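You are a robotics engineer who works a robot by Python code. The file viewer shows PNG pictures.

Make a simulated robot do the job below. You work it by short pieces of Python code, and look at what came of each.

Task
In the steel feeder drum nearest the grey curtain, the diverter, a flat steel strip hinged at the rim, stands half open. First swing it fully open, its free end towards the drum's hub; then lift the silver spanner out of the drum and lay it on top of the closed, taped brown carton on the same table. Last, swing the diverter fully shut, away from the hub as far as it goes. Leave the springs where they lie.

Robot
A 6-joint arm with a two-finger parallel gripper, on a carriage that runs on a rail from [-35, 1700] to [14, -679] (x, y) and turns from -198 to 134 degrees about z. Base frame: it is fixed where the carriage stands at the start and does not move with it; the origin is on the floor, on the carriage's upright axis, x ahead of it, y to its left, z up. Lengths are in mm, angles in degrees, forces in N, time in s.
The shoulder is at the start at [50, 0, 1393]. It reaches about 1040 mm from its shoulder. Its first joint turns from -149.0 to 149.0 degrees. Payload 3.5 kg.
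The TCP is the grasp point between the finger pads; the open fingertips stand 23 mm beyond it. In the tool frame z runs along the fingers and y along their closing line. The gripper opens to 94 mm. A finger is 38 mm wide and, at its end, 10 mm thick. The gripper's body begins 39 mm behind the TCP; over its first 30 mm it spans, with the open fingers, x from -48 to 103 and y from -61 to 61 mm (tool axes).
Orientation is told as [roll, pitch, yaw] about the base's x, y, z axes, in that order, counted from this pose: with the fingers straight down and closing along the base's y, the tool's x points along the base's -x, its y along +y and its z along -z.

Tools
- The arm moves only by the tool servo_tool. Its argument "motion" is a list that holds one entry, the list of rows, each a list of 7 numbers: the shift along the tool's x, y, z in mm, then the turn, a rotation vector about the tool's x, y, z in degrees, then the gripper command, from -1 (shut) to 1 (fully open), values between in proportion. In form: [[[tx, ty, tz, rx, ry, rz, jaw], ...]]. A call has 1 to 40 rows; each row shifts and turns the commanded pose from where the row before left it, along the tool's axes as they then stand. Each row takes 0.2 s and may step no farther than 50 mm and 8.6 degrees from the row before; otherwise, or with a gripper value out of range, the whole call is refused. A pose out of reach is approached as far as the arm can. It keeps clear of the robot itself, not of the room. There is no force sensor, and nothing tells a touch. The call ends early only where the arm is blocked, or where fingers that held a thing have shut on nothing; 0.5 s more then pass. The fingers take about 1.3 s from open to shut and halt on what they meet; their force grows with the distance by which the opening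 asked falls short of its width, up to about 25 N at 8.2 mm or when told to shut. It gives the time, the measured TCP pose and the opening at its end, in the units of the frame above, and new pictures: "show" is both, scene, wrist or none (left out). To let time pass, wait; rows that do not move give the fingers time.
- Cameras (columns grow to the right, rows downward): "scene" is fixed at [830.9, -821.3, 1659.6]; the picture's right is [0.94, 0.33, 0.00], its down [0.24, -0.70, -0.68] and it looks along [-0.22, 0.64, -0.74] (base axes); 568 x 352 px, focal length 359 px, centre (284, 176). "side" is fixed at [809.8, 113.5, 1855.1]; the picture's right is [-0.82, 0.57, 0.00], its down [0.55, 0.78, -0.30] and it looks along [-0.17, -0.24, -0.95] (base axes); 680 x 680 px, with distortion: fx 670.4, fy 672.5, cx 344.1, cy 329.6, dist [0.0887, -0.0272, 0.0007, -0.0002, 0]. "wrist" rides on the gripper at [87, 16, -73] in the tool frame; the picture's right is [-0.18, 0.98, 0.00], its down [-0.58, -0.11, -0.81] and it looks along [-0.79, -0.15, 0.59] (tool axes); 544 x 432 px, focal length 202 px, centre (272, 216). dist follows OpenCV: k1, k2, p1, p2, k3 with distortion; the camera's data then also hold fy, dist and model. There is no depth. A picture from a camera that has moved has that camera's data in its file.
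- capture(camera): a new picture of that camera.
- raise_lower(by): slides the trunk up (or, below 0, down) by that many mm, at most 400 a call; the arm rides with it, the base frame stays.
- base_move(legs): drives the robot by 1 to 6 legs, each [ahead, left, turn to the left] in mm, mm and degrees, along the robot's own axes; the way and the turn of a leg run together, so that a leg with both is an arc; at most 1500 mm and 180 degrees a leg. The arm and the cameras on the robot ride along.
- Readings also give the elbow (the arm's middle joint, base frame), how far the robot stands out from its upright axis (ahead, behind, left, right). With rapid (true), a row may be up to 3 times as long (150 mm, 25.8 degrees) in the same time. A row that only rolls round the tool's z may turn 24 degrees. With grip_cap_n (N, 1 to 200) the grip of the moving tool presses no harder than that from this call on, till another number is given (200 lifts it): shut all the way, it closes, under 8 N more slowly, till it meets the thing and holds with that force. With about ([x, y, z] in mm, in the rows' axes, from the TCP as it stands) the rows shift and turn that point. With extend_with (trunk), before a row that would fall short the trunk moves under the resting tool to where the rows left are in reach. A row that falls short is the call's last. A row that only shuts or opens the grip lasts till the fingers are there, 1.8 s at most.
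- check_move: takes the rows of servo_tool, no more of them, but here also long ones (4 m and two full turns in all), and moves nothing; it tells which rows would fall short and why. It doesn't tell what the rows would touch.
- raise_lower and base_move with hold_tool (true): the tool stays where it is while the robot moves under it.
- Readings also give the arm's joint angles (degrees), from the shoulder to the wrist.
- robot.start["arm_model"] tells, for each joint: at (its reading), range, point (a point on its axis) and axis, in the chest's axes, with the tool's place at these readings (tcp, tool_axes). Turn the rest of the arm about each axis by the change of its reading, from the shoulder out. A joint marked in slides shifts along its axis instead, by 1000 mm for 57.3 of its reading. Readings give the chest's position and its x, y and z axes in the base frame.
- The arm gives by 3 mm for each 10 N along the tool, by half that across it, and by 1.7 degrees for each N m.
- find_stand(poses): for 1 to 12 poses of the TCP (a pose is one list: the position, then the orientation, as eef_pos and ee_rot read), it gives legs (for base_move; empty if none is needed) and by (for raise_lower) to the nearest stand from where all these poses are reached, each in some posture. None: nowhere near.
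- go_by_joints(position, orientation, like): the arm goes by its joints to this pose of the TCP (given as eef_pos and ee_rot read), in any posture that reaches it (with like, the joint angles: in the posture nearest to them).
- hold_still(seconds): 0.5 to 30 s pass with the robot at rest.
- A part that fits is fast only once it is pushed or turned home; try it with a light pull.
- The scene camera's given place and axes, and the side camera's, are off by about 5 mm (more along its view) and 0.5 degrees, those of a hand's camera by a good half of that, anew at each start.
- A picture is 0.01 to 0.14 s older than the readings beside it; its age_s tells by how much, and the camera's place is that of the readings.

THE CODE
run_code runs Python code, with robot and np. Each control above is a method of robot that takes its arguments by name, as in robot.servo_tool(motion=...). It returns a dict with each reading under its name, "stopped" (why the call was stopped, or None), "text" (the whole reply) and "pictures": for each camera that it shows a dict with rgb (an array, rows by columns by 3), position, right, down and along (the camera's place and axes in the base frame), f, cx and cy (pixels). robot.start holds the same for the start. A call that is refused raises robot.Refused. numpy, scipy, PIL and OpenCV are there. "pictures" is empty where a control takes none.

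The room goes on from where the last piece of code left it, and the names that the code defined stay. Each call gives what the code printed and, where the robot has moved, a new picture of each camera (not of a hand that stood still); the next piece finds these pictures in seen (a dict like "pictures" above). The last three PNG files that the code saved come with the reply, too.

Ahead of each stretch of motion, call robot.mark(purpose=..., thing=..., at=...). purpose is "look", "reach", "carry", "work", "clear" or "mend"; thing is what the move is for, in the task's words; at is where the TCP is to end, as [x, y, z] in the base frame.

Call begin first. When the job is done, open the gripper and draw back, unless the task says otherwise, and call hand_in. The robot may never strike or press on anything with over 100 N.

Request:
begin()

```text
The code runs in /workdir/runs/start0.
clock: 0.0
eef_pos: [617.4, 106.8, 1221.7]
ee_rot: [0.0, 0.0, 0.0]
grip_width: 94.3
joint angles: [-10.7, 0.0, 5.3, 4.8, 0.0, -90.0, 10.7]
elbow: [519.0, 88.5, 1396.1]
trunk travel left (down, up): [-918.0, 52.0]
robot x, y, heading: [-4.3, 2.4, 0.1]
stands out: [665.0, 218.0, 1913.0, 892.0]
chest position: [0.8, 0.7, 1392.3]
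chest axes: [[1.0, 0.0, 0.0], [0.0, 1.0, 0.0], [0.0, 0.0, 1.0]]
at 0 s; pictures: scene, wrist, side
```

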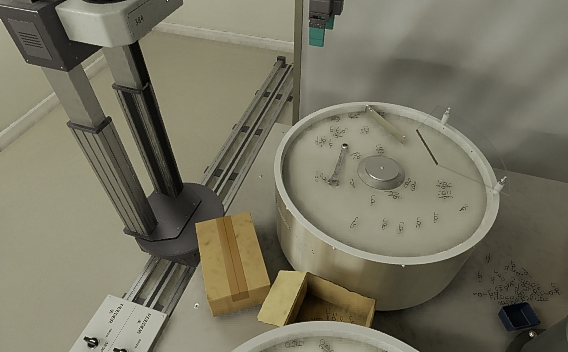

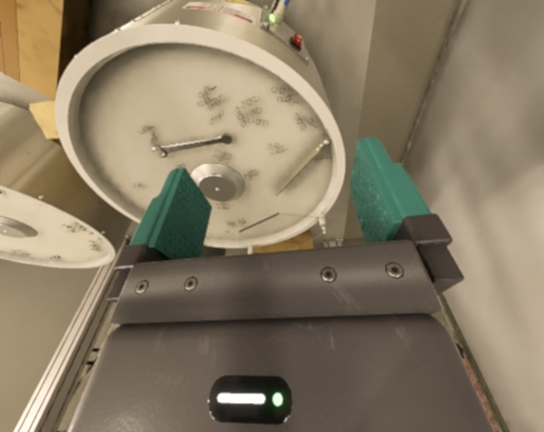

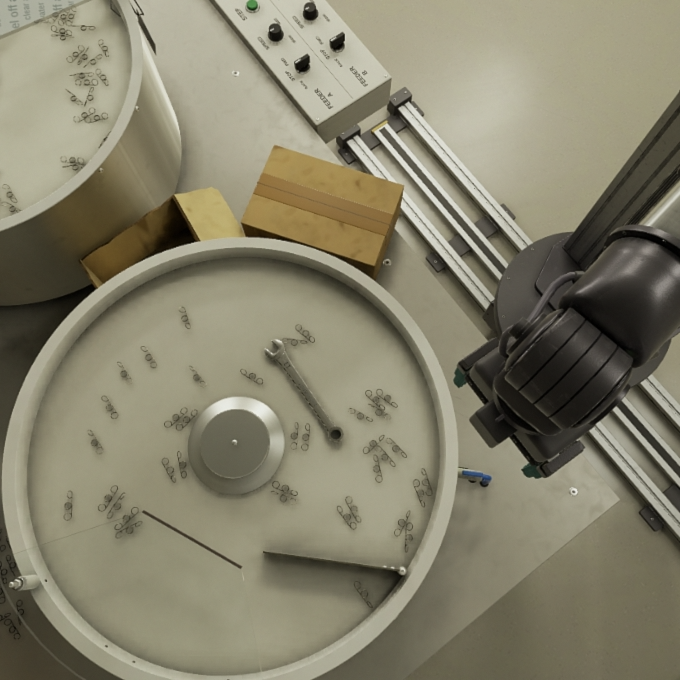

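```python
import cv2, json
from PIL import Image
S=robot.start
print(S.keys())
print(S['text'])
print(S['arm_model'])
for k,p in S['pictures'].items():
    print(k,{a:(b if a!='rgb' else b.shape) for a,b in p.items()})
def crop(p,box,sc,name):
    im=Image.fromarray(p['rgb'] if isinstance(p,dict) else p).crop(box)
    im=im.resize((int(im.width*sc),int(im.height*sc)),Image.BICUBIC); im.save(name)
P0=S['pictures']
crop(P0['side'],(200,480,480,680),4,'a.png')
crop(P0['scene'],(260,80,520,280),5,'b.png')
crop(P0['wrist'],(120,60,360,270),5,'c.png')
```

```text
dict_keys(['stopped', 'text', 'clock', 'eef_pos', 'ee_rot', 'grip_width', 'joint angles', 'elbow', 'trunk travel left (down, up)', 'robot x, y, heading', 'stands out', 'chest position', 'chest axes', 'pictures', 'arm_model'])
clock: 0.0
eef_pos: [617.4, 106.8, 1221.7]
ee_rot: [0.0, 0.0, 0.0]
grip_width: 94.3
joint angles: [-10.7, 0.0, 5.3, 4.8, 0.0, -90.0, 10.7]
elbow: [519.0, 88.5, 1396.1]
trunk travel left (down, up): [-918.0, 52.0]
robot x, y, heading: [-4.3, 2.4, 0.1]
stands out: [665.0, 218.0, 1913.0, 892.0]
chest position: [0.8, 0.7, 1392.3]
chest axes: [[1.0, 0.0, 0.0], [0.0, 1.0, 0.0], [0.0, 0.0, 1.0]]
{'at': [-10.68, 0.0, 5.33, 4.82, 0.0, -90.0, 10.68], 'range': [[-147.0, 147.0], [0.0, 0.0], [0.0, 14.0], [0.0, 14.0], [-164.0, 164.0], [-115.0, 115.0], [-172.0, 172.0]], 'point': [[50.0, 0.0, -110.0], [50.0, 0.0, 0.0], [416.6, 69.1, 0.0], [518.9, 88.4, 0.0], [518.9, 88.4, 0.0], [617.2, 107.0, 0.0], [617.2, 106.9, -65.0]], 'axis': [[0.0, 0.0, -1.0], [0.0, 0.0, 0.0], [0.9827, 0.1853, 0.0], [0.9827, 0.1853, 0.0], [0.9827, 0.1853, 0.0], [0.1853, -0.9827, 0.0001], [0.0, -0.0001, -1.0]], 'slides': [False, False, True, True, False, False, False], 'tcp': [617.2, 106.9, -172.0], 'tool_axes': [[-1.0, 0.0001, 0.0], [0.0001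, 1.0, -0.0001], [0.0, -0.0001, -1.0]]}
scene {'position': array([ 830.9, -821.3, 1659.6]), 'right': array([0.9449, 0.3274, 0.    ]), 'down': array([ 0.241 , -0.6954, -0.6771]), 'along': array([-0.2217,  0.6397, -0.7359]), 'f': 358.9, 'cx': 284.0, 'cy': 176.0, 'age_s': 0.05, 'rgb': (352, 568, 3)}
wrist {'position': array([ 528.9,  123.7, 1296.2]), 'right': array([ 0.1832,  0.9831, -0.001 ]), 'down': array([ 0.5811, -0.1075,  0.8067]), 'along': array([ 0.7929, -0.1483, -0.591 ]), 'f': 202.2, 'cx': 272.0, 'cy': 216.0, 'age_s': 0.044, 'rgb': (432, 544, 3)}
side {'position': array([ 809.8,  113.5, 1855.1]), 'right': array([-0.8202,  0.5721,  0.    ]), 'down': array([ 0.546 ,  0.7828, -0.2986]), 'along': array([-0.1708, -0.2449, -0.9544]), 'f': 670.4, 'cx': 344.1, 'cy': 329.6, 'fy': 672.5, 'dist': array([ 0.0887, -0.0272,  0.0007, -0.0002,  0.    ]), 'model': 'radial', 'age_s': 0.046, 'rgb': (680, 680, 3)}
at 0 s; pictures: a.png, b.png, c.png
```

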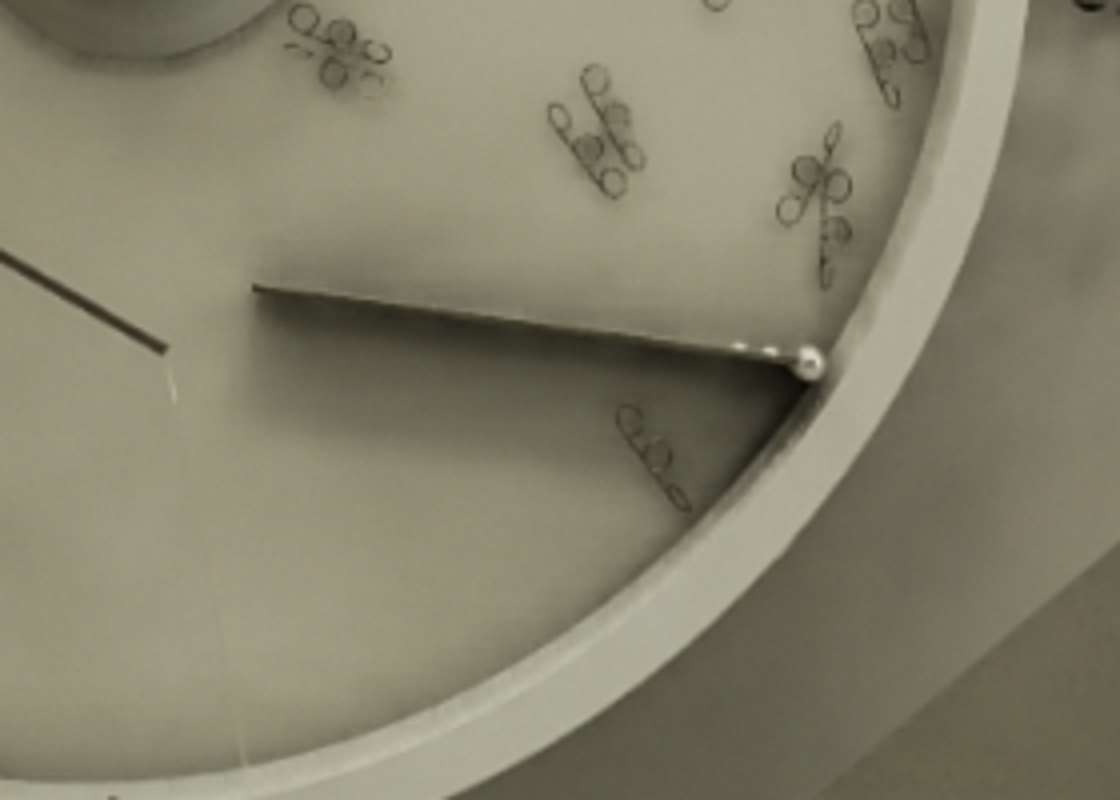

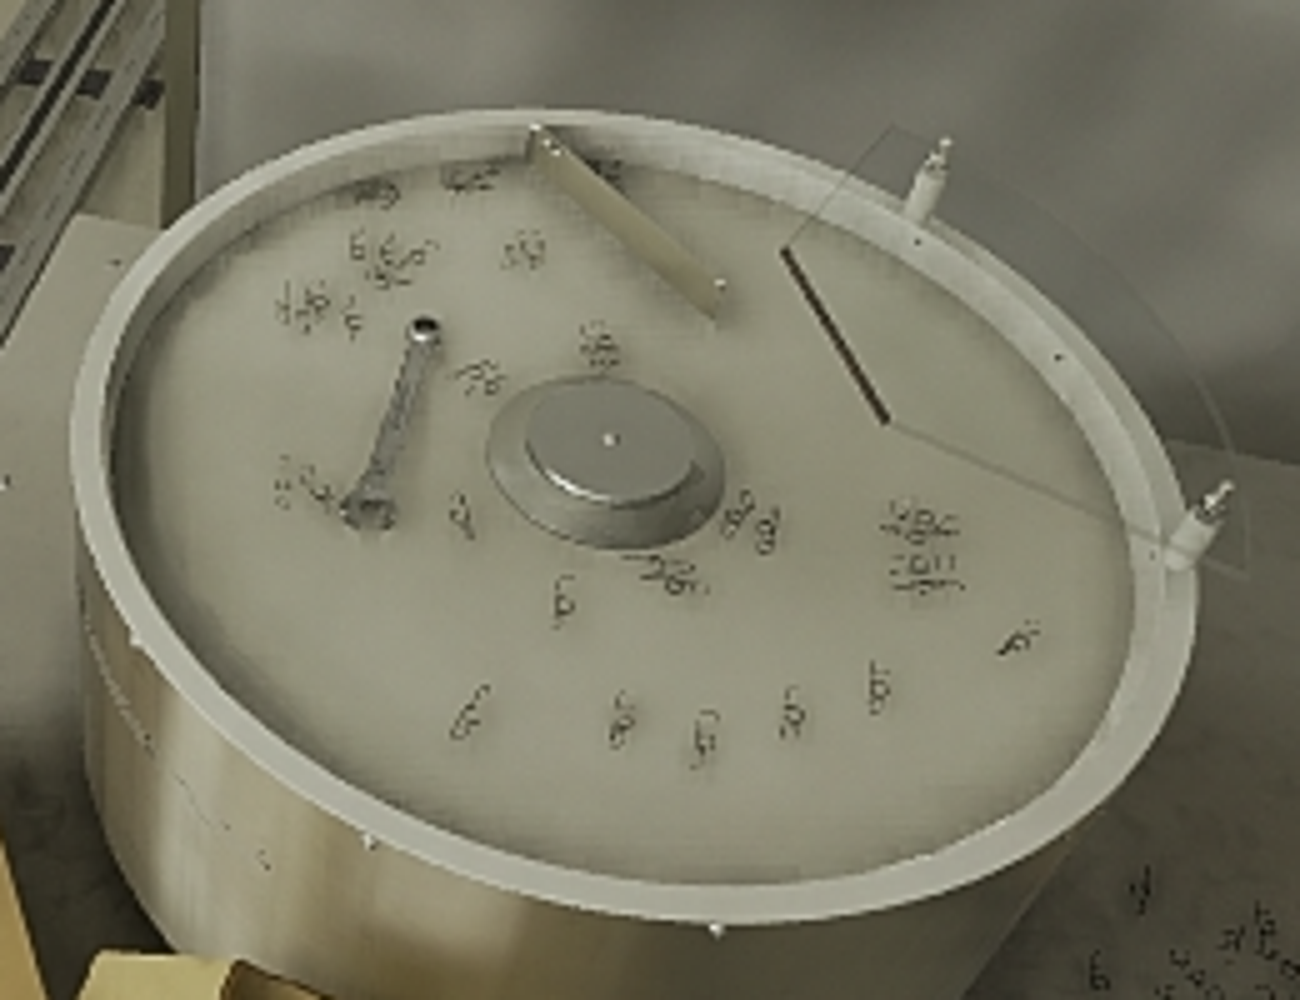

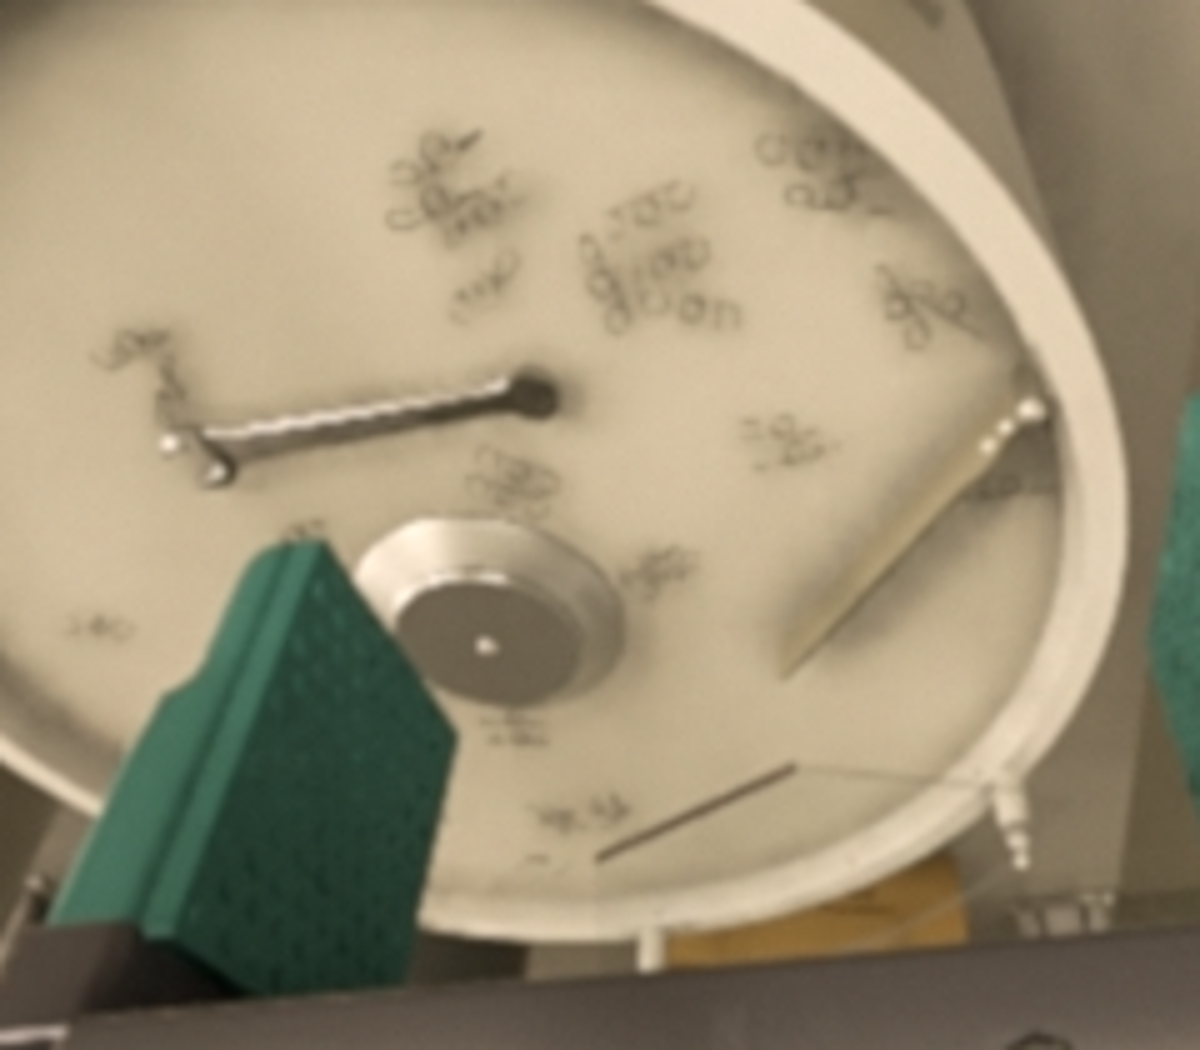

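```python
def ray(p,u,v):
    if 'dist' in p and p['dist'] is not None:
        K=np.array([[p['f'],0,p['cx']],[0,p.get('fy',p['f']),p['cy']],[0,0,1]])
        x,y=cv2.undistortPoints(np.array([[[u,v]]],float),K,np.array(p['dist'],float))[0,0]
    else:
        x=(u-p['cx'])/p['f'];y=(v-p['cy'])/p['f']
    d=x*np.array(p['right'])+y*np.array(p['down'])+np.array(p['along'])
    return np.array(p['position'],float),d/np.linalg.norm(d)
def proj(p,X):
    d=np.array(X,float)-p['position']
    x=d@p['right']/(d@p['along']);y=d@p['down']/(d@p['along'])
    if 'dist' in p:
        k1,k2,p1,p2,k3=p['dist'];r2=x*x+y*y;q=1+k1*r2+k2*r2*r2+k3*r2**3
        x,y=x*q+2*p1*x*y+p2*(r2+2*x*x),y*q+p1*(r2+2*y*y)+2*p2*x*y
    return np.array([p['f']*x+p['cx'],p.get('fy',p['f'])*y+p['cy']])
def tri(obs):
    A=np.zeros((3,3));b=np.zeros(3)
    for p,u,v in obs:
        o,d=ray(p,u,v);M=np.eye(3)-np.outer(d,d);A+=M;b+=M@o
    X=np.linalg.solve(A,b)
    return X.round(1),[(proj(p,X)-[u,v]).round(1) for p,u,v in obs]
def onz(p,u,v,z):
    o,d=ray(p,u,v);return o+d*(z-o[2])/d[2]
sc,wr,sd=P0['scene'],P0['wrist'],P0['side']
def fa(x,y):return(sd,200+x/4-.5,480+y/4-.5)
def fb(x,y):return(sc,260+x/5-.5,80+y/5-.5)
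def fc(x,y):return(wr,120+x/5-.5,60+y/5-.5)
pts={'hinge':[fa(810,362),fb(535,130),fc(1030,408)],
'hub':[(sd,234,442),fb(610,439),fc(486,645)],
'tiptop':[fa(254,288),fb(720,287),fc(784,678)],
'g1':[fa(165,350),fb(785,249),fc(795,766)],
'g2':[(sd,143,512),fb(887,422),fc(597,859)],
'ring':[(sd,335.5,434),fb(425,328),fc(535,396)],
}
for k,o in pts.items(): print(k,tri(o),tri(o[:2]))
crop(sd,(230,300,430,480),6,'a.png')
crop(sd,(150,120,430,300),4,'b.png')
crop(sc,(170,190,390,350),5,'c.png')
```

```text
hinge (array([770. , 181.9, 950.8]), [array([-0.8,  0.4]), array([ 0.1, -0.4]), array([-0.3, -0.8])]) (array([769.3, 182.3, 949.1]), [array([-0.3,  0.3]), array([-0.2, -0. ])])
hub (array([860. , -77.3, 943.8]), [array([-1.5, -0.6]), array([ 0.2, -0.6]), array([ 0.1, -0.9])]) (array([859.5, -76.2, 940.5]), [array([-0.3,  0.2]), array([-0.2, -0. ])])
tiptop (array([902.2,  63.6, 951.3]), [array([-1.3,  0.7]), array([ 0.1, -0.6]), array([-0.5, -0.9])]) (array([901.6,  63.6, 948.8]), [array([-0.6,  0.4]), array([-0.3, -0. ])])
g1 (array([929.9,  64.6, 987.1]), [array([-1.4,  0.7]), array([-0.1, -0.5]), array([-0.3, -0.7])]) (array([929.5,  64.8, 985. ]), [array([-0.8,  0.6]), array([-0.4, -0. ])])
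g2 (array([994.4, -60.2, 986.8]), [array([-2. , -0.3]), array([ 0.3, -0.9]), array([-0.1, -1.1])]) (array([994.2, -59.3, 982.5]), [array([-0.5,  0.3]), array([-0.3, -0. ])])
ring (array([741.4,  -8.6, 931.8]), [array([-1.4, -0.1]), array([ 0.1, -0.4]), array([-0., -1.])]) (array([740.5,  -7.7, 929.2]), [array([-0.5,  0.4]), array([-0.3, -0.1])])
at 0 s; pictures: a.png, b.png, c.png
```

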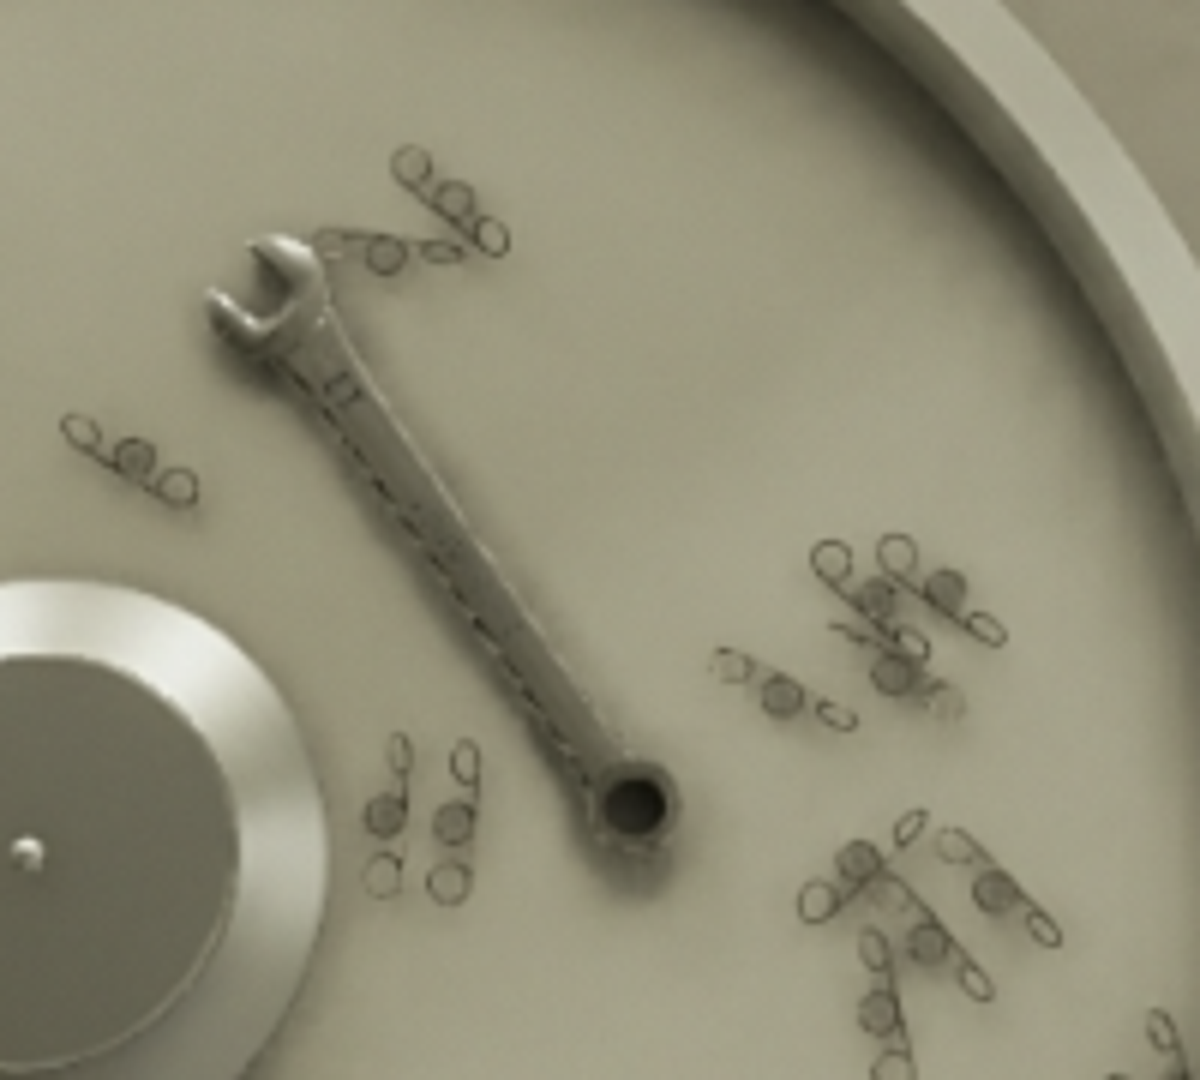

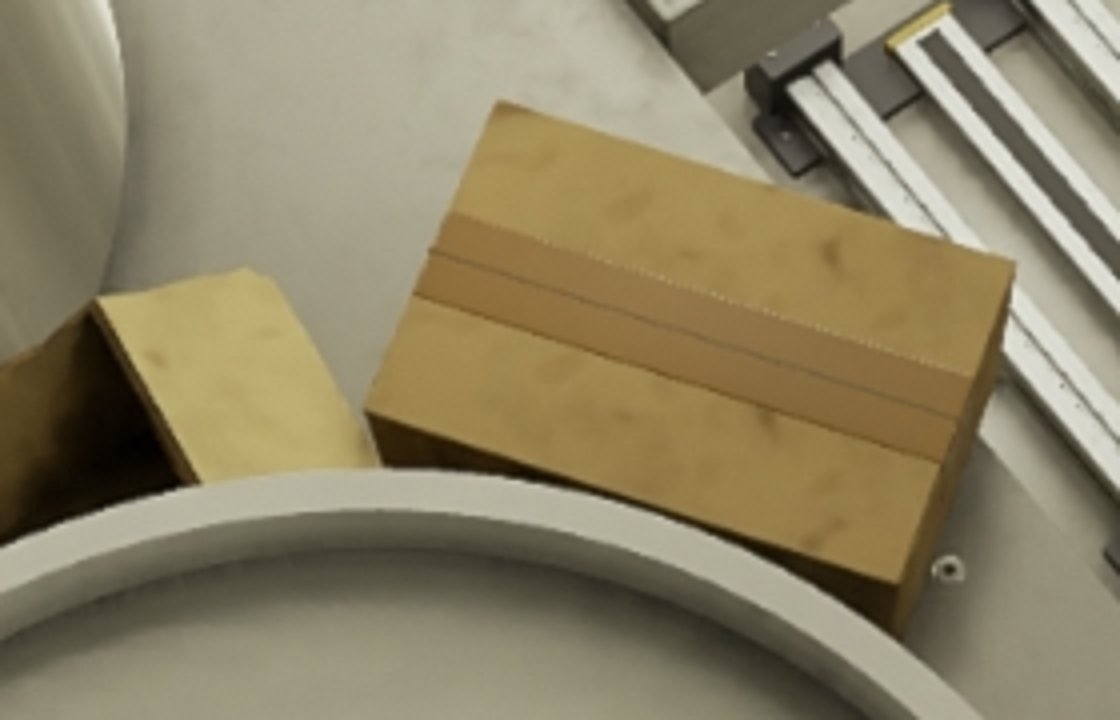

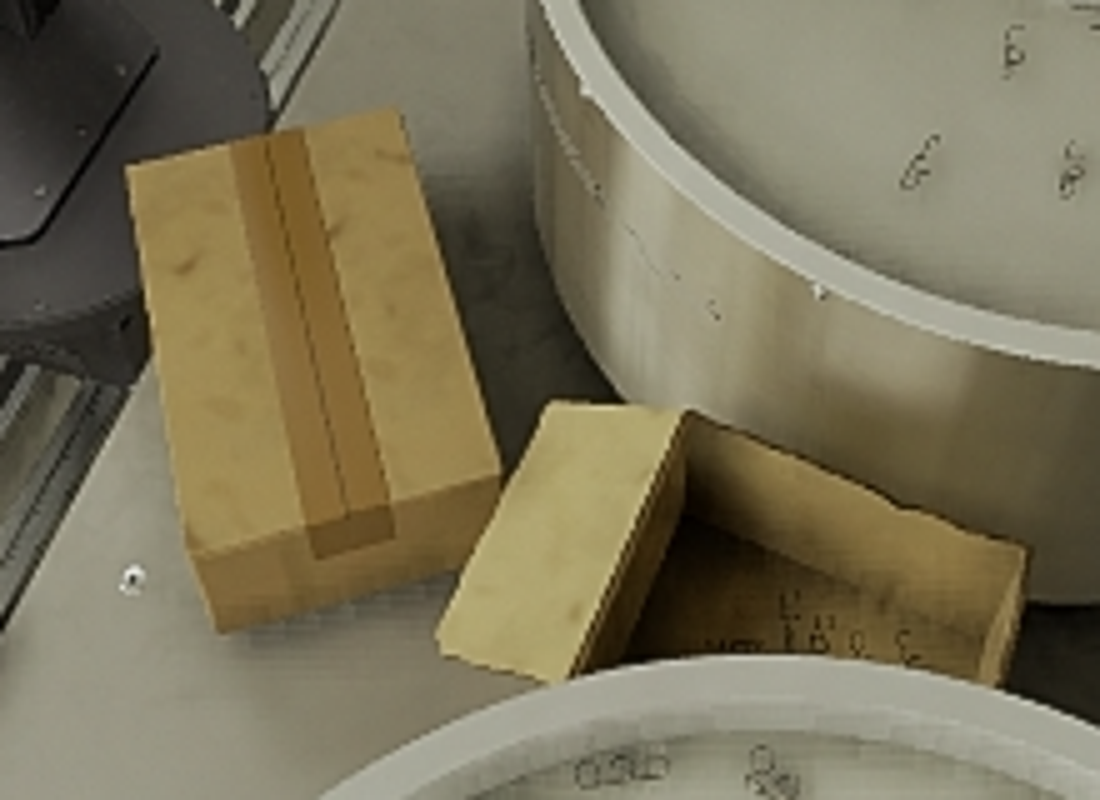

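```python
def ga(x,y):return(sd,230+x/6-.5,300+y/6-.5)
def gb(x,y):return(sd,150+x/4-.5,120+y/4-.5)
def gc(x,y):return(sc,170+x/5-.5,190+y/5-.5)
pts2={'c1':[gb(499,100),gc(190,556)],'c2':[gb(1016,262),gc(126,166)],'c3':[gb(898,585),gc(399,109)],'c4':[gb(365,410),gc(499,472)],
'screw':[(sd,236,73),gc(133,580)],
'sprA':[ga(133,457),fb(461,515)],
'sprB':[(sd,185,317),fb(470,712)],
'sprC':[(sd,149,356.5),fb(622,720)],
'sprD':[(sd,124,371),fb(706,738)],
'sprE':[(sd,110,406),fb(793,712)],
'sprF':[(sd,96,441),fb(879,686)],
'sprG':[(sd,196.5,375),fb(562,600),fc(100,627)],
'sprH':[(sd,69,505),fb(1020,638)],
'jaw':[ga(262,290),fb(368,517),fc(195,455)],
'g3':[(sd,261.5,680),fb(893,125)],
}
for k,o in pts2.items(): print(k,tri(o))
# top-view orthos
def ortho(p,z,x0,x1,y0,y1,s):
    xs=np.arange(x0,x1,1/s);ys=np.arange(y1,y0,-1/s)
    X,Y=np.meshgrid(xs,ys);Pp=np.stack([X,Y,np.full_like(X,z)],-1).reshape(-1,3)
    uv=proj(p,Pp).astype(np.float32)
    im=cv2.remap(p['rgb'],uv[0].reshape(X.shape),uv[1].reshape(X.shape),cv2.INTER_CUBIC)
    im=np.ascontiguousarray(im)
    st=50 if (x1-x0)>250 else 20
    for x in range(int(np.ceil(x0/st)*st),int(x1),st):
        cv2.line(im,(int((x-x0)*s),0),(int((x-x0)*s),10),(255,0,0),1);cv2.putText(im,str(x),(int((x-x0)*s)-12,22),0,.4,(255,0,0))
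        for y in range(int(np.ceil(y0/st)*st),int(y1),st):
            cv2.circle(im,(int((x-x0)*s),int((y1-y)*s)),1,(255,0,0),-1)
    for y in range(int(np.ceil(y0/st)*st),int(y1),st):
        cv2.putText(im,str(y),(0,int((y1-y)*s)+4),0,.4,(255,0,0))
    return im
Image.fromarray(ortho(sd,920,500,1200,-420,280,1.6)).save('a.png')
Image.fromarray(ortho(sd,985,800,1200,-150,280,2.5)).save('b.png')
Image.fromarray(ortho(sc,985,800,1200,-150,280,2.5)).save('c.png')
```

```text
c1 (array([ 521.9, -524. ,  780.4]), [array([-0.7,  0.7]), array([-0.6, -0.2])])
c2 (array([ 376.6, -322.8,  781.5]), [array([-0.3,  0.4]), array([-0.3, -0.1])])
c3 (array([ 510.5, -227.9,  777.5]), [array([-1. ,  0.9]), array([-0.7, -0.3])])
c4 (array([ 653.8, -429.8,  778. ]), [array([-0.3,  0.3]), array([-0.3, -0.1])])
screw (array([ 544.3, -587. ,  916.3]), [array([-3.6,  3.8]), array([-3.7, -1.4])])
sprA (array([ 791.3, -144.4,  924.4]), [array([-0.7,  0.5]), array([-0.4, -0.1])])
sprB (array([ 823. , -273.1,  925.5]), [array([-0.5,  0.3]), array([-0.3, -0.1])])
sprC (array([ 895.3, -252. ,  923.8]), [array([-0.6,  0.3]), array([-0.4, -0.1])])
sprD (array([ 934.7, -252.2,  927.4]), [array([-1.1,  0.6]), array([-0.7, -0.1])])
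sprE (array([ 974.5, -220.4,  925.1]), [array([-0.9,  0.5]), array([-0.5, -0.1])])
sprF (array([1013.7, -189.1,  924.1]), [array([-1.3,  0.7]), array([-0.8, -0.1])])
sprG (array([ 837.1, -212.7,  951.7]), [array([ -2.6, -24.3]), array([-6.9, -0.7]), array([21.2,  5.6])])
sprH (array([1080.8, -134.7,  925.3]), [array([-0.9,  0.5]), array([-0.5, -0. ])])
jaw (array([ 744.5, -162.7,  926.8]), [array([-1.7, -0.6]), array([-0. , -0.5]), array([ 0.3, -1. ])])
g3 (array([ 973.6,  178.6, 1004.7]), [array([-4.2,  3.2]), array([-1.9, -0.1])])
at 0 s; pictures: a.png, b.png, c.png
```

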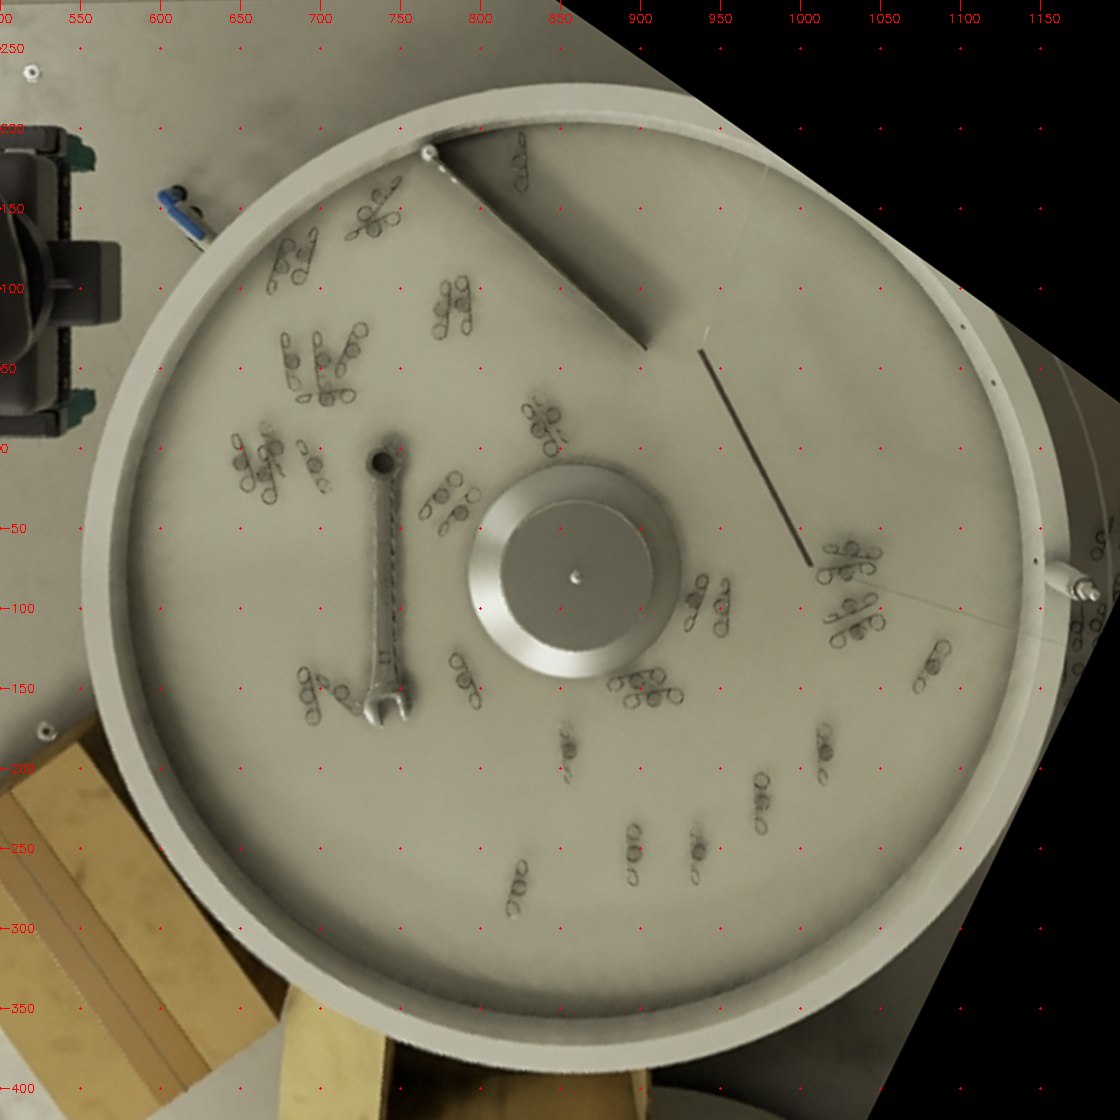

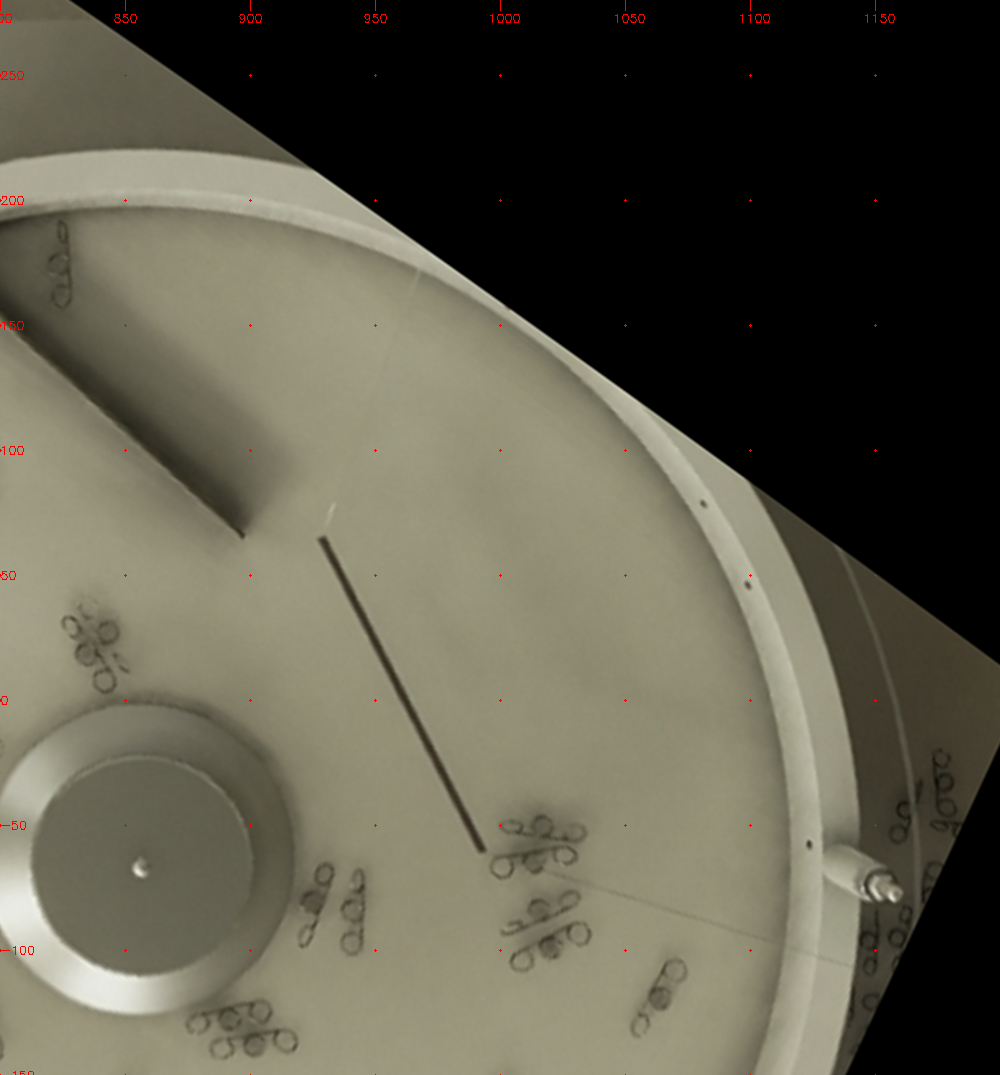

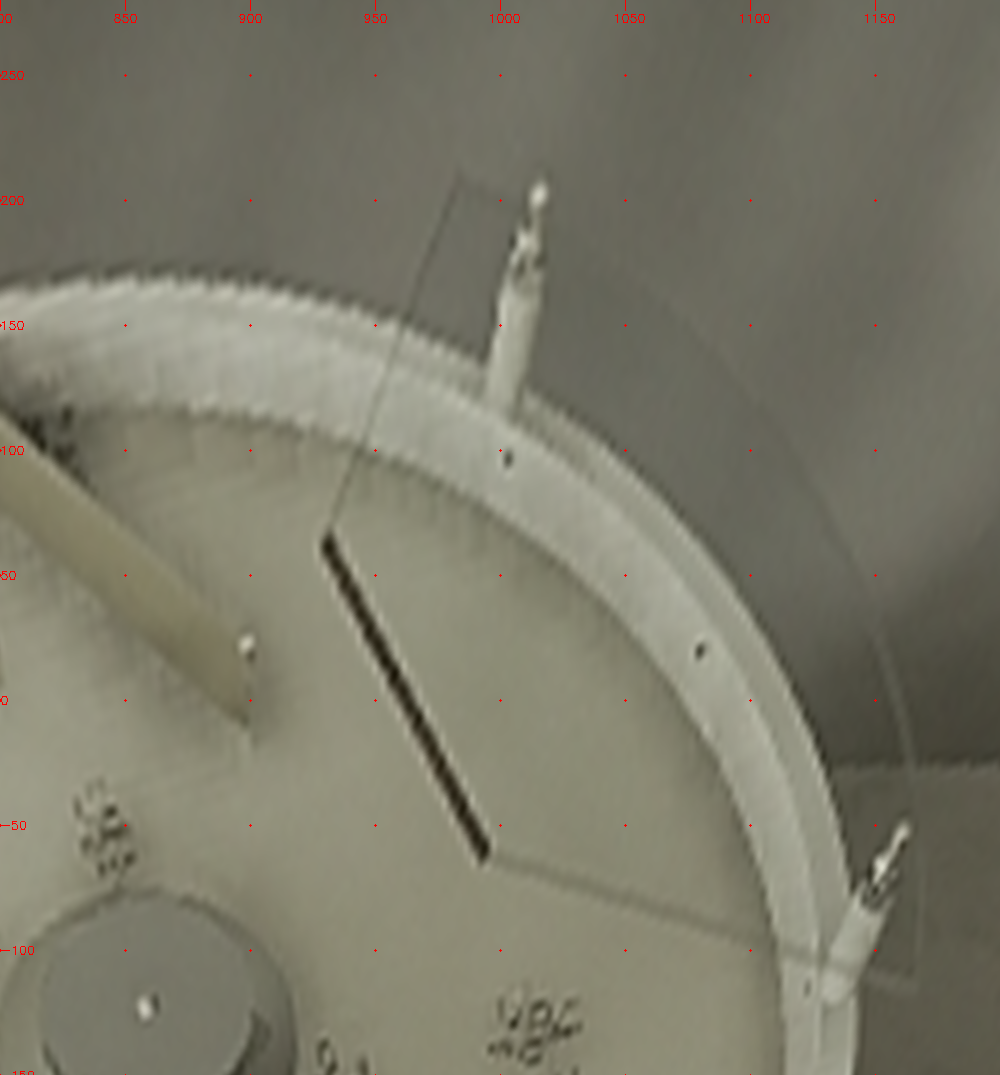

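```python
from scipy.spatial.transform import Rotation as Rot
R0=np.diag([-1.,1,-1])
def Rof(rpy): return Rot.from_euler('xyz',rpy,degrees=True).as_matrix()@R0
def row(p0,Ra,p1,Rb,j):
    return list(map(float,Ra.T@(np.array(p1,float)-np.array(p0,float))))+list(map(float,Rot.from_matrix(Ra.T@Rb).as_rotvec(degrees=True)))+[float(j)]
p=np.array(S['eef_pos']);
for tgt,yaw in [([617.4,106.8,1200],0),([617.4,106.8,1150],0),([860,110,1221.7],-42),([860,110,1020],-42),([860,110,957],-42)]:
    r=robot.check_move(motion=[[row(p,Rof([0,0,0]),tgt,Rof([0,0,yaw]),1)]])
    print(tgt,r['text'])
print(robot.find_stand(poses=[[860,110,957,0,0,-42],[743,-87,947,0,0,-90],[743,-87,1020,0,0,-90]])['text'])
print(robot.find_stand(poses=[[860,110,957,0,0,-42],[516,-376,805,0,0,-54]])['text'])
# curtain foot on floor, from wrist
for uv in [(463,5),(440,65),(412,140)]: print(onz(wr,*uv,0))
Image.fromarray(sc['rgb']).resize((568*2,352*2),Image.BICUBIC).save('a.png')
Image.fromarray(wr['rgb']).resize((544*2,432*2),Image.BICUBIC).save('b.png')
crop(sc,(350,95,430,155),14,'c.png')
```

```text
[617.4, 106.8, 1200] would fall short: row 1 (row 1: the arm can't take that pose from this posture; short by 22.0 mm and 0.0 degrees; no clear posture reaches the last pose from here; with extend_with the robot looks for a place from which the rows are in reach)
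[617.4, 106.8, 1150] would fall short: row 1 (row 1: the arm can't take that pose from this posture; short by 71.0 mm and 0.0 degrees; no clear posture reaches the last pose from here; with extend_with the robot looks for a place from which the rows are in reach)
[860, 110, 1221.7] every row is in reach
[860, 110, 1020] would fall short: row 1 (row 1: the arm can't take that pose from this posture; short by 314.0 mm and 42.0 degrees; no clear posture reaches the last pose from here; with extend_with the robot looks for a place from which the rows are in reach)
[860, 110, 957] would fall short: row 1 (row 1: the arm can't take that pose from this posture; short by 358.0 mm and 42.0 degrees; no clear posture reaches the last pose from here; with extend_with the robot looks for a place from which the rows are in reach)
legs: None
by: None
legs: None
by: None
[853.96608469 930.59585553   0.        ]
[1083.68692701  936.41279824    0.        ]
[1544.72287997  953.34052154    0.        ]
at 0 s; pictures: scene, wrist, side, a.png, b.png, c.png
```

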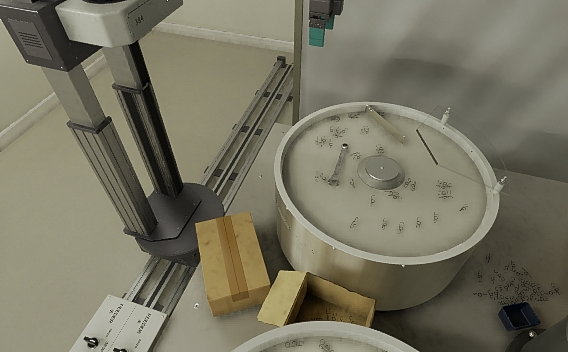

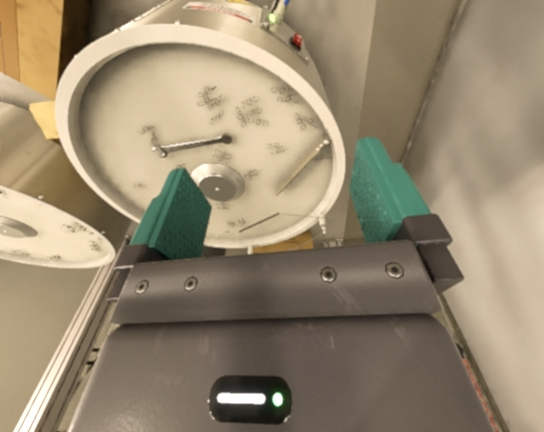

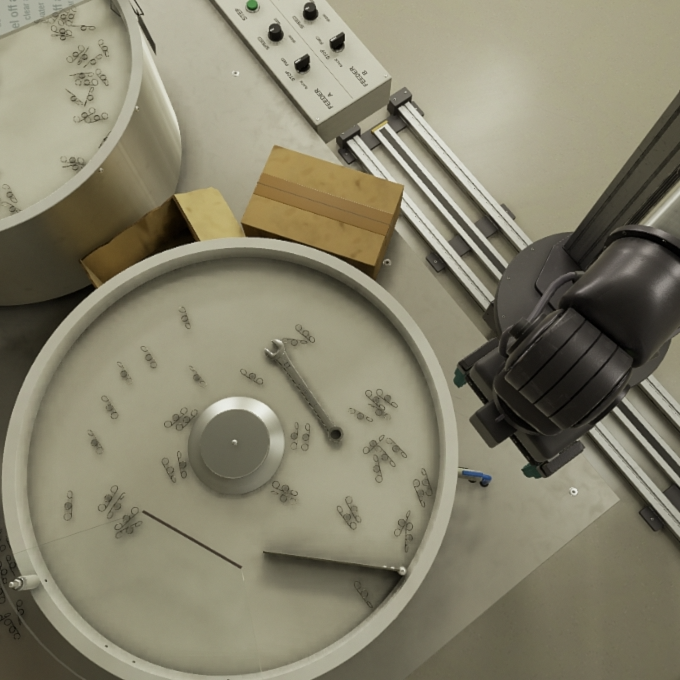

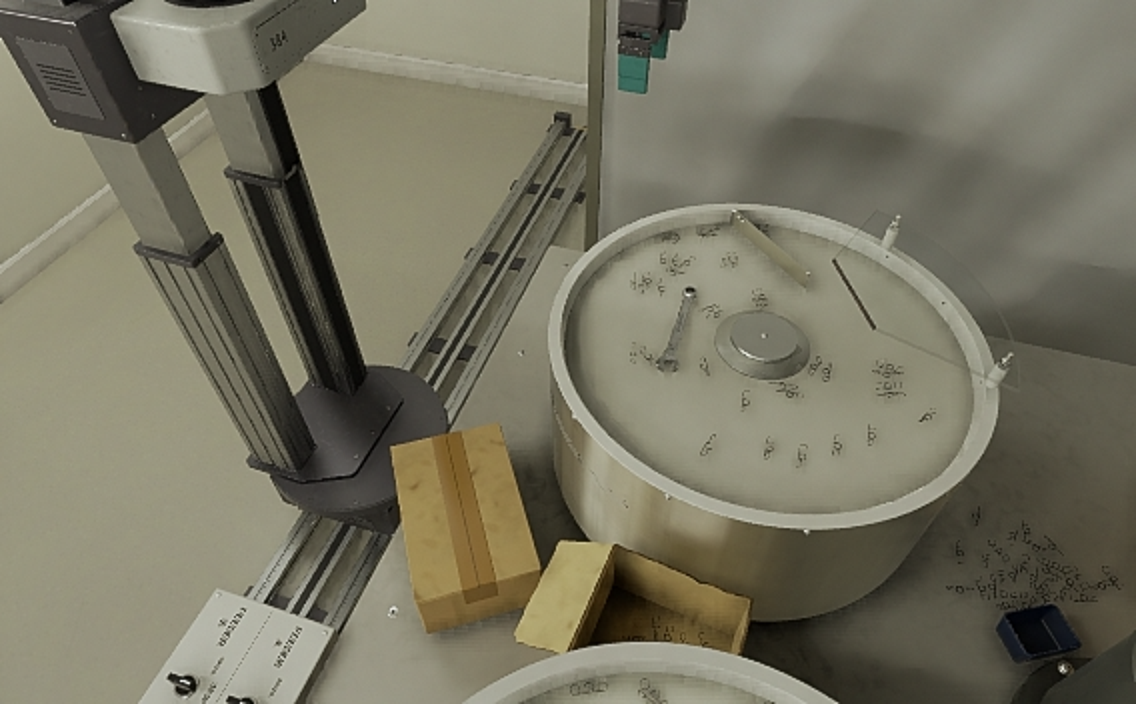

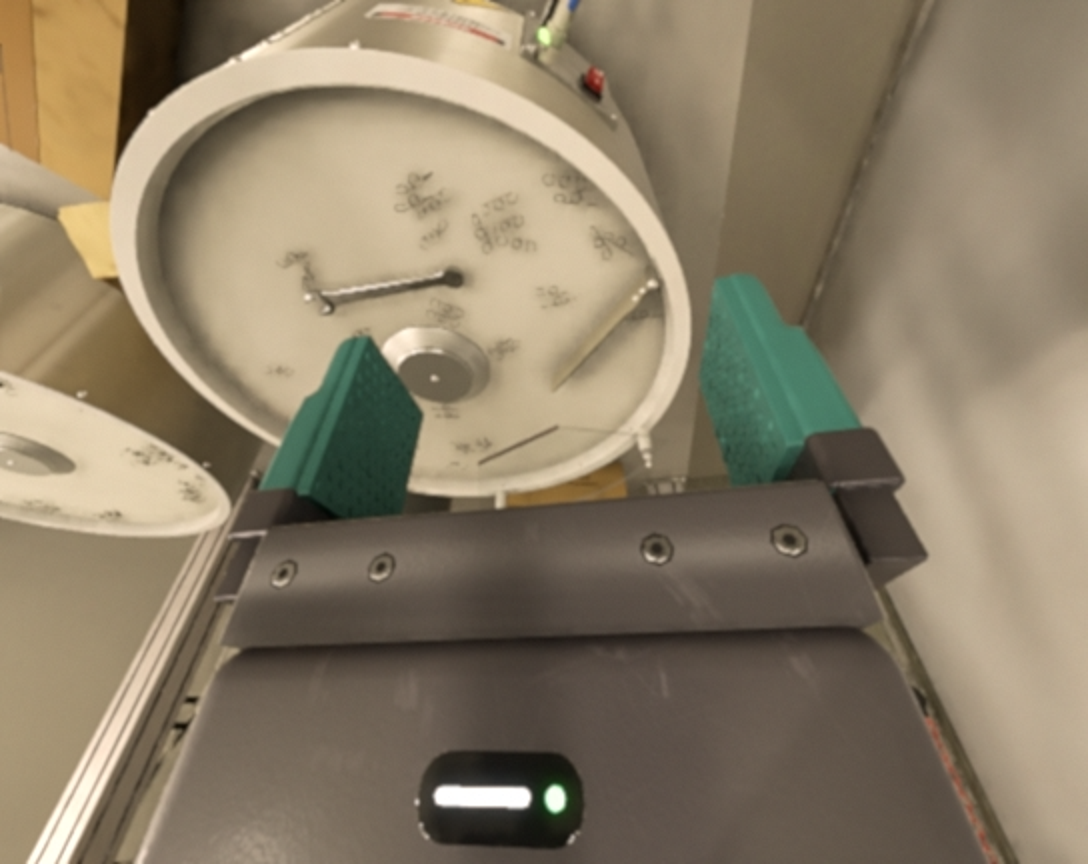

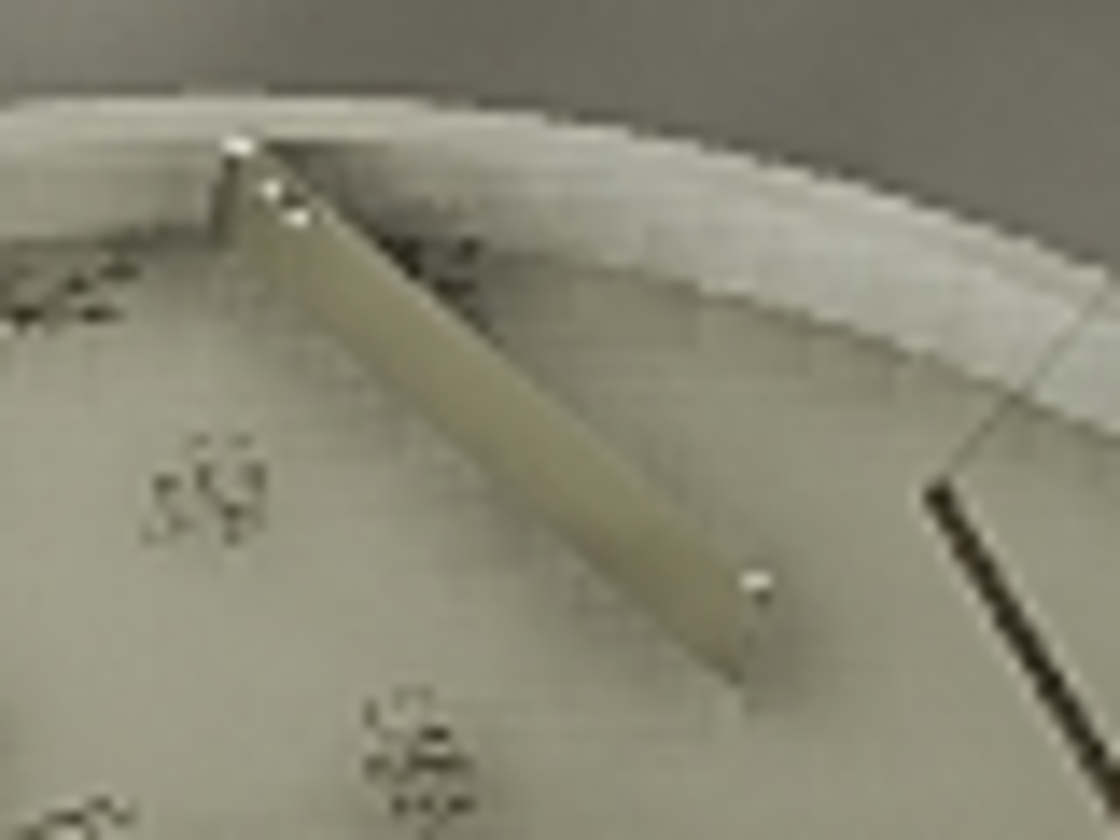

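```python
H=np.array([769.7,182.0]);th0=-41.8
def un(th):
    t=np.radians(th);return np.array([np.cos(t),np.sin(t)]),np.array([-np.sin(t),np.cos(t)])
def at(th,r,off):
    u,n=un(th);return H+r*u+off*n
def rows_from(path):
    # path: list of (x,y,yaw,jaw), first is the present commanded pose
    out=[]
    for a,b in zip(path[:-1],path[1:]):
        out.append(row([a[0],a[1],0],Rof([0,0,a[2]]),[b[0],b[1],0],Rof([0,0,b[2]]),b[3]))
    return out
def line(a,b,jaw,n):
    a=np.array(a,float);b=np.array(b,float)
    s=(1-np.cos(np.pi*np.arange(n+1)/n))/2
    return [tuple(a+(b-a)*t)+(jaw,) for t in s]
def show(r): print({k:r.get(k) for k in ['stopped','clock','eef_pos','ee_rot','grip_width','joint angles','chest position']})
tg=at(th0,112,22);print(tg)
cmd=np.array([617.4,106.8,0.0])
rows=rows_from(line(cmd,[*tg,th0],-1,10))
c=robot.check_move(motion=[rows]);print(c['text'])
assert 'every row' in c['text']
robot.mark(purpose='reach',thing='diverter',at=[float(tg[0]),float(tg[1]),958.0])
r=robot.servo_tool(motion=[rows],show='both');show(r);P1=r['pictures'];cmd=np.array([*tg,th0])
assert r['stopped'] is None
r=robot.raise_lower(by=-205);show(r)
```

```text
[867.85702631 123.74883533]
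every row is in reach
{'stopped': None, 'clock': 2.5, 'eef_pos': [867.0, 122.5, 1219.7], 'ee_rot': [0.0, -0.2, -41.8], 'grip_width': 0.0, 'joint angles': [-8.6, 0.0, 12.4, 12.0, -0.1, -89.9, 50.4], 'chest position': [0.8, 0.7, 1392.3]}
{'stopped': None, 'clock': 5.2, 'eef_pos': [867.9, 122.8, 1015.6], 'ee_rot': [0.0, -0.2, -41.8], 'grip_width': 0.0, 'joint angles': [-8.6, 0.0, 12.4, 12.0, -0.1, -89.8, 50.4], 'chest position': [0.1, 0.2, 1188.2]}
at 5 s; pictures: scene, wrist, side
```

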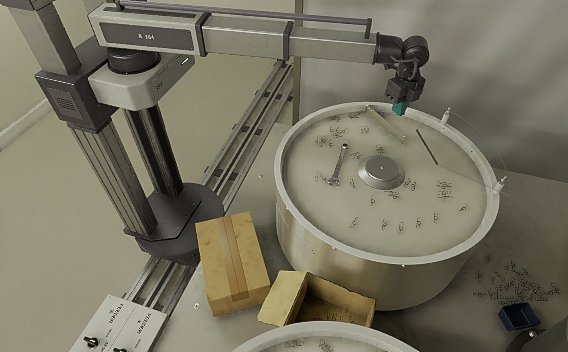

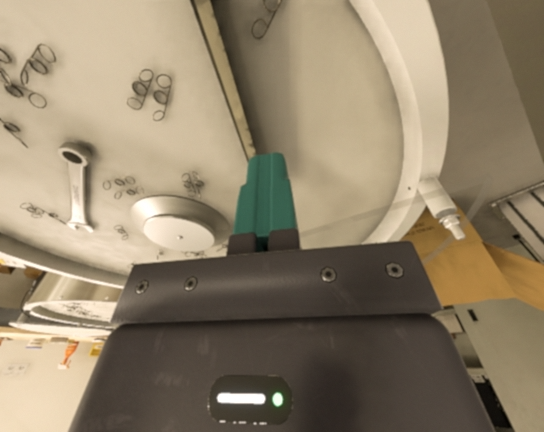

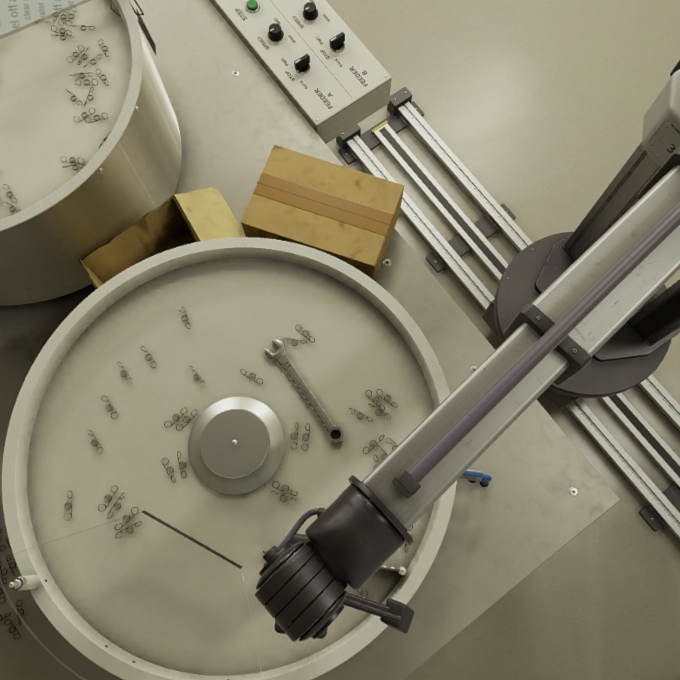

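```python
P2=dict(seen)
w1,w2=P1['wrist'],P2['wrist']
print({k:v for k,v in w2.items() if k!='rgb'})
ims=[ortho(p,924,660,960,-60,220,2.2) for p in (sd,wr,w1,w2)]
Image.fromarray(np.vstack([np.hstack(ims[:2]),np.hstack(ims[2:])])).save('a.png')
crop(w2,(0,0,320,260),4,'b.png')
crop(w1,(100,0,340,200),5,'c.png')
```

```text
{'position': array([ 812.1,  194.2, 1088.4]), 'right': array([0.7915, 0.6111, 0.001 ]), 'down': array([ 0.3593, -0.4667,  0.8082]), 'along': array([ 0.4944, -0.6393, -0.589 ]), 'f': 202.2, 'cx': 272.0, 'cy': 216.0, 'age_s': 0.041}
at 5 s; pictures: a.png, b.png, c.png
```

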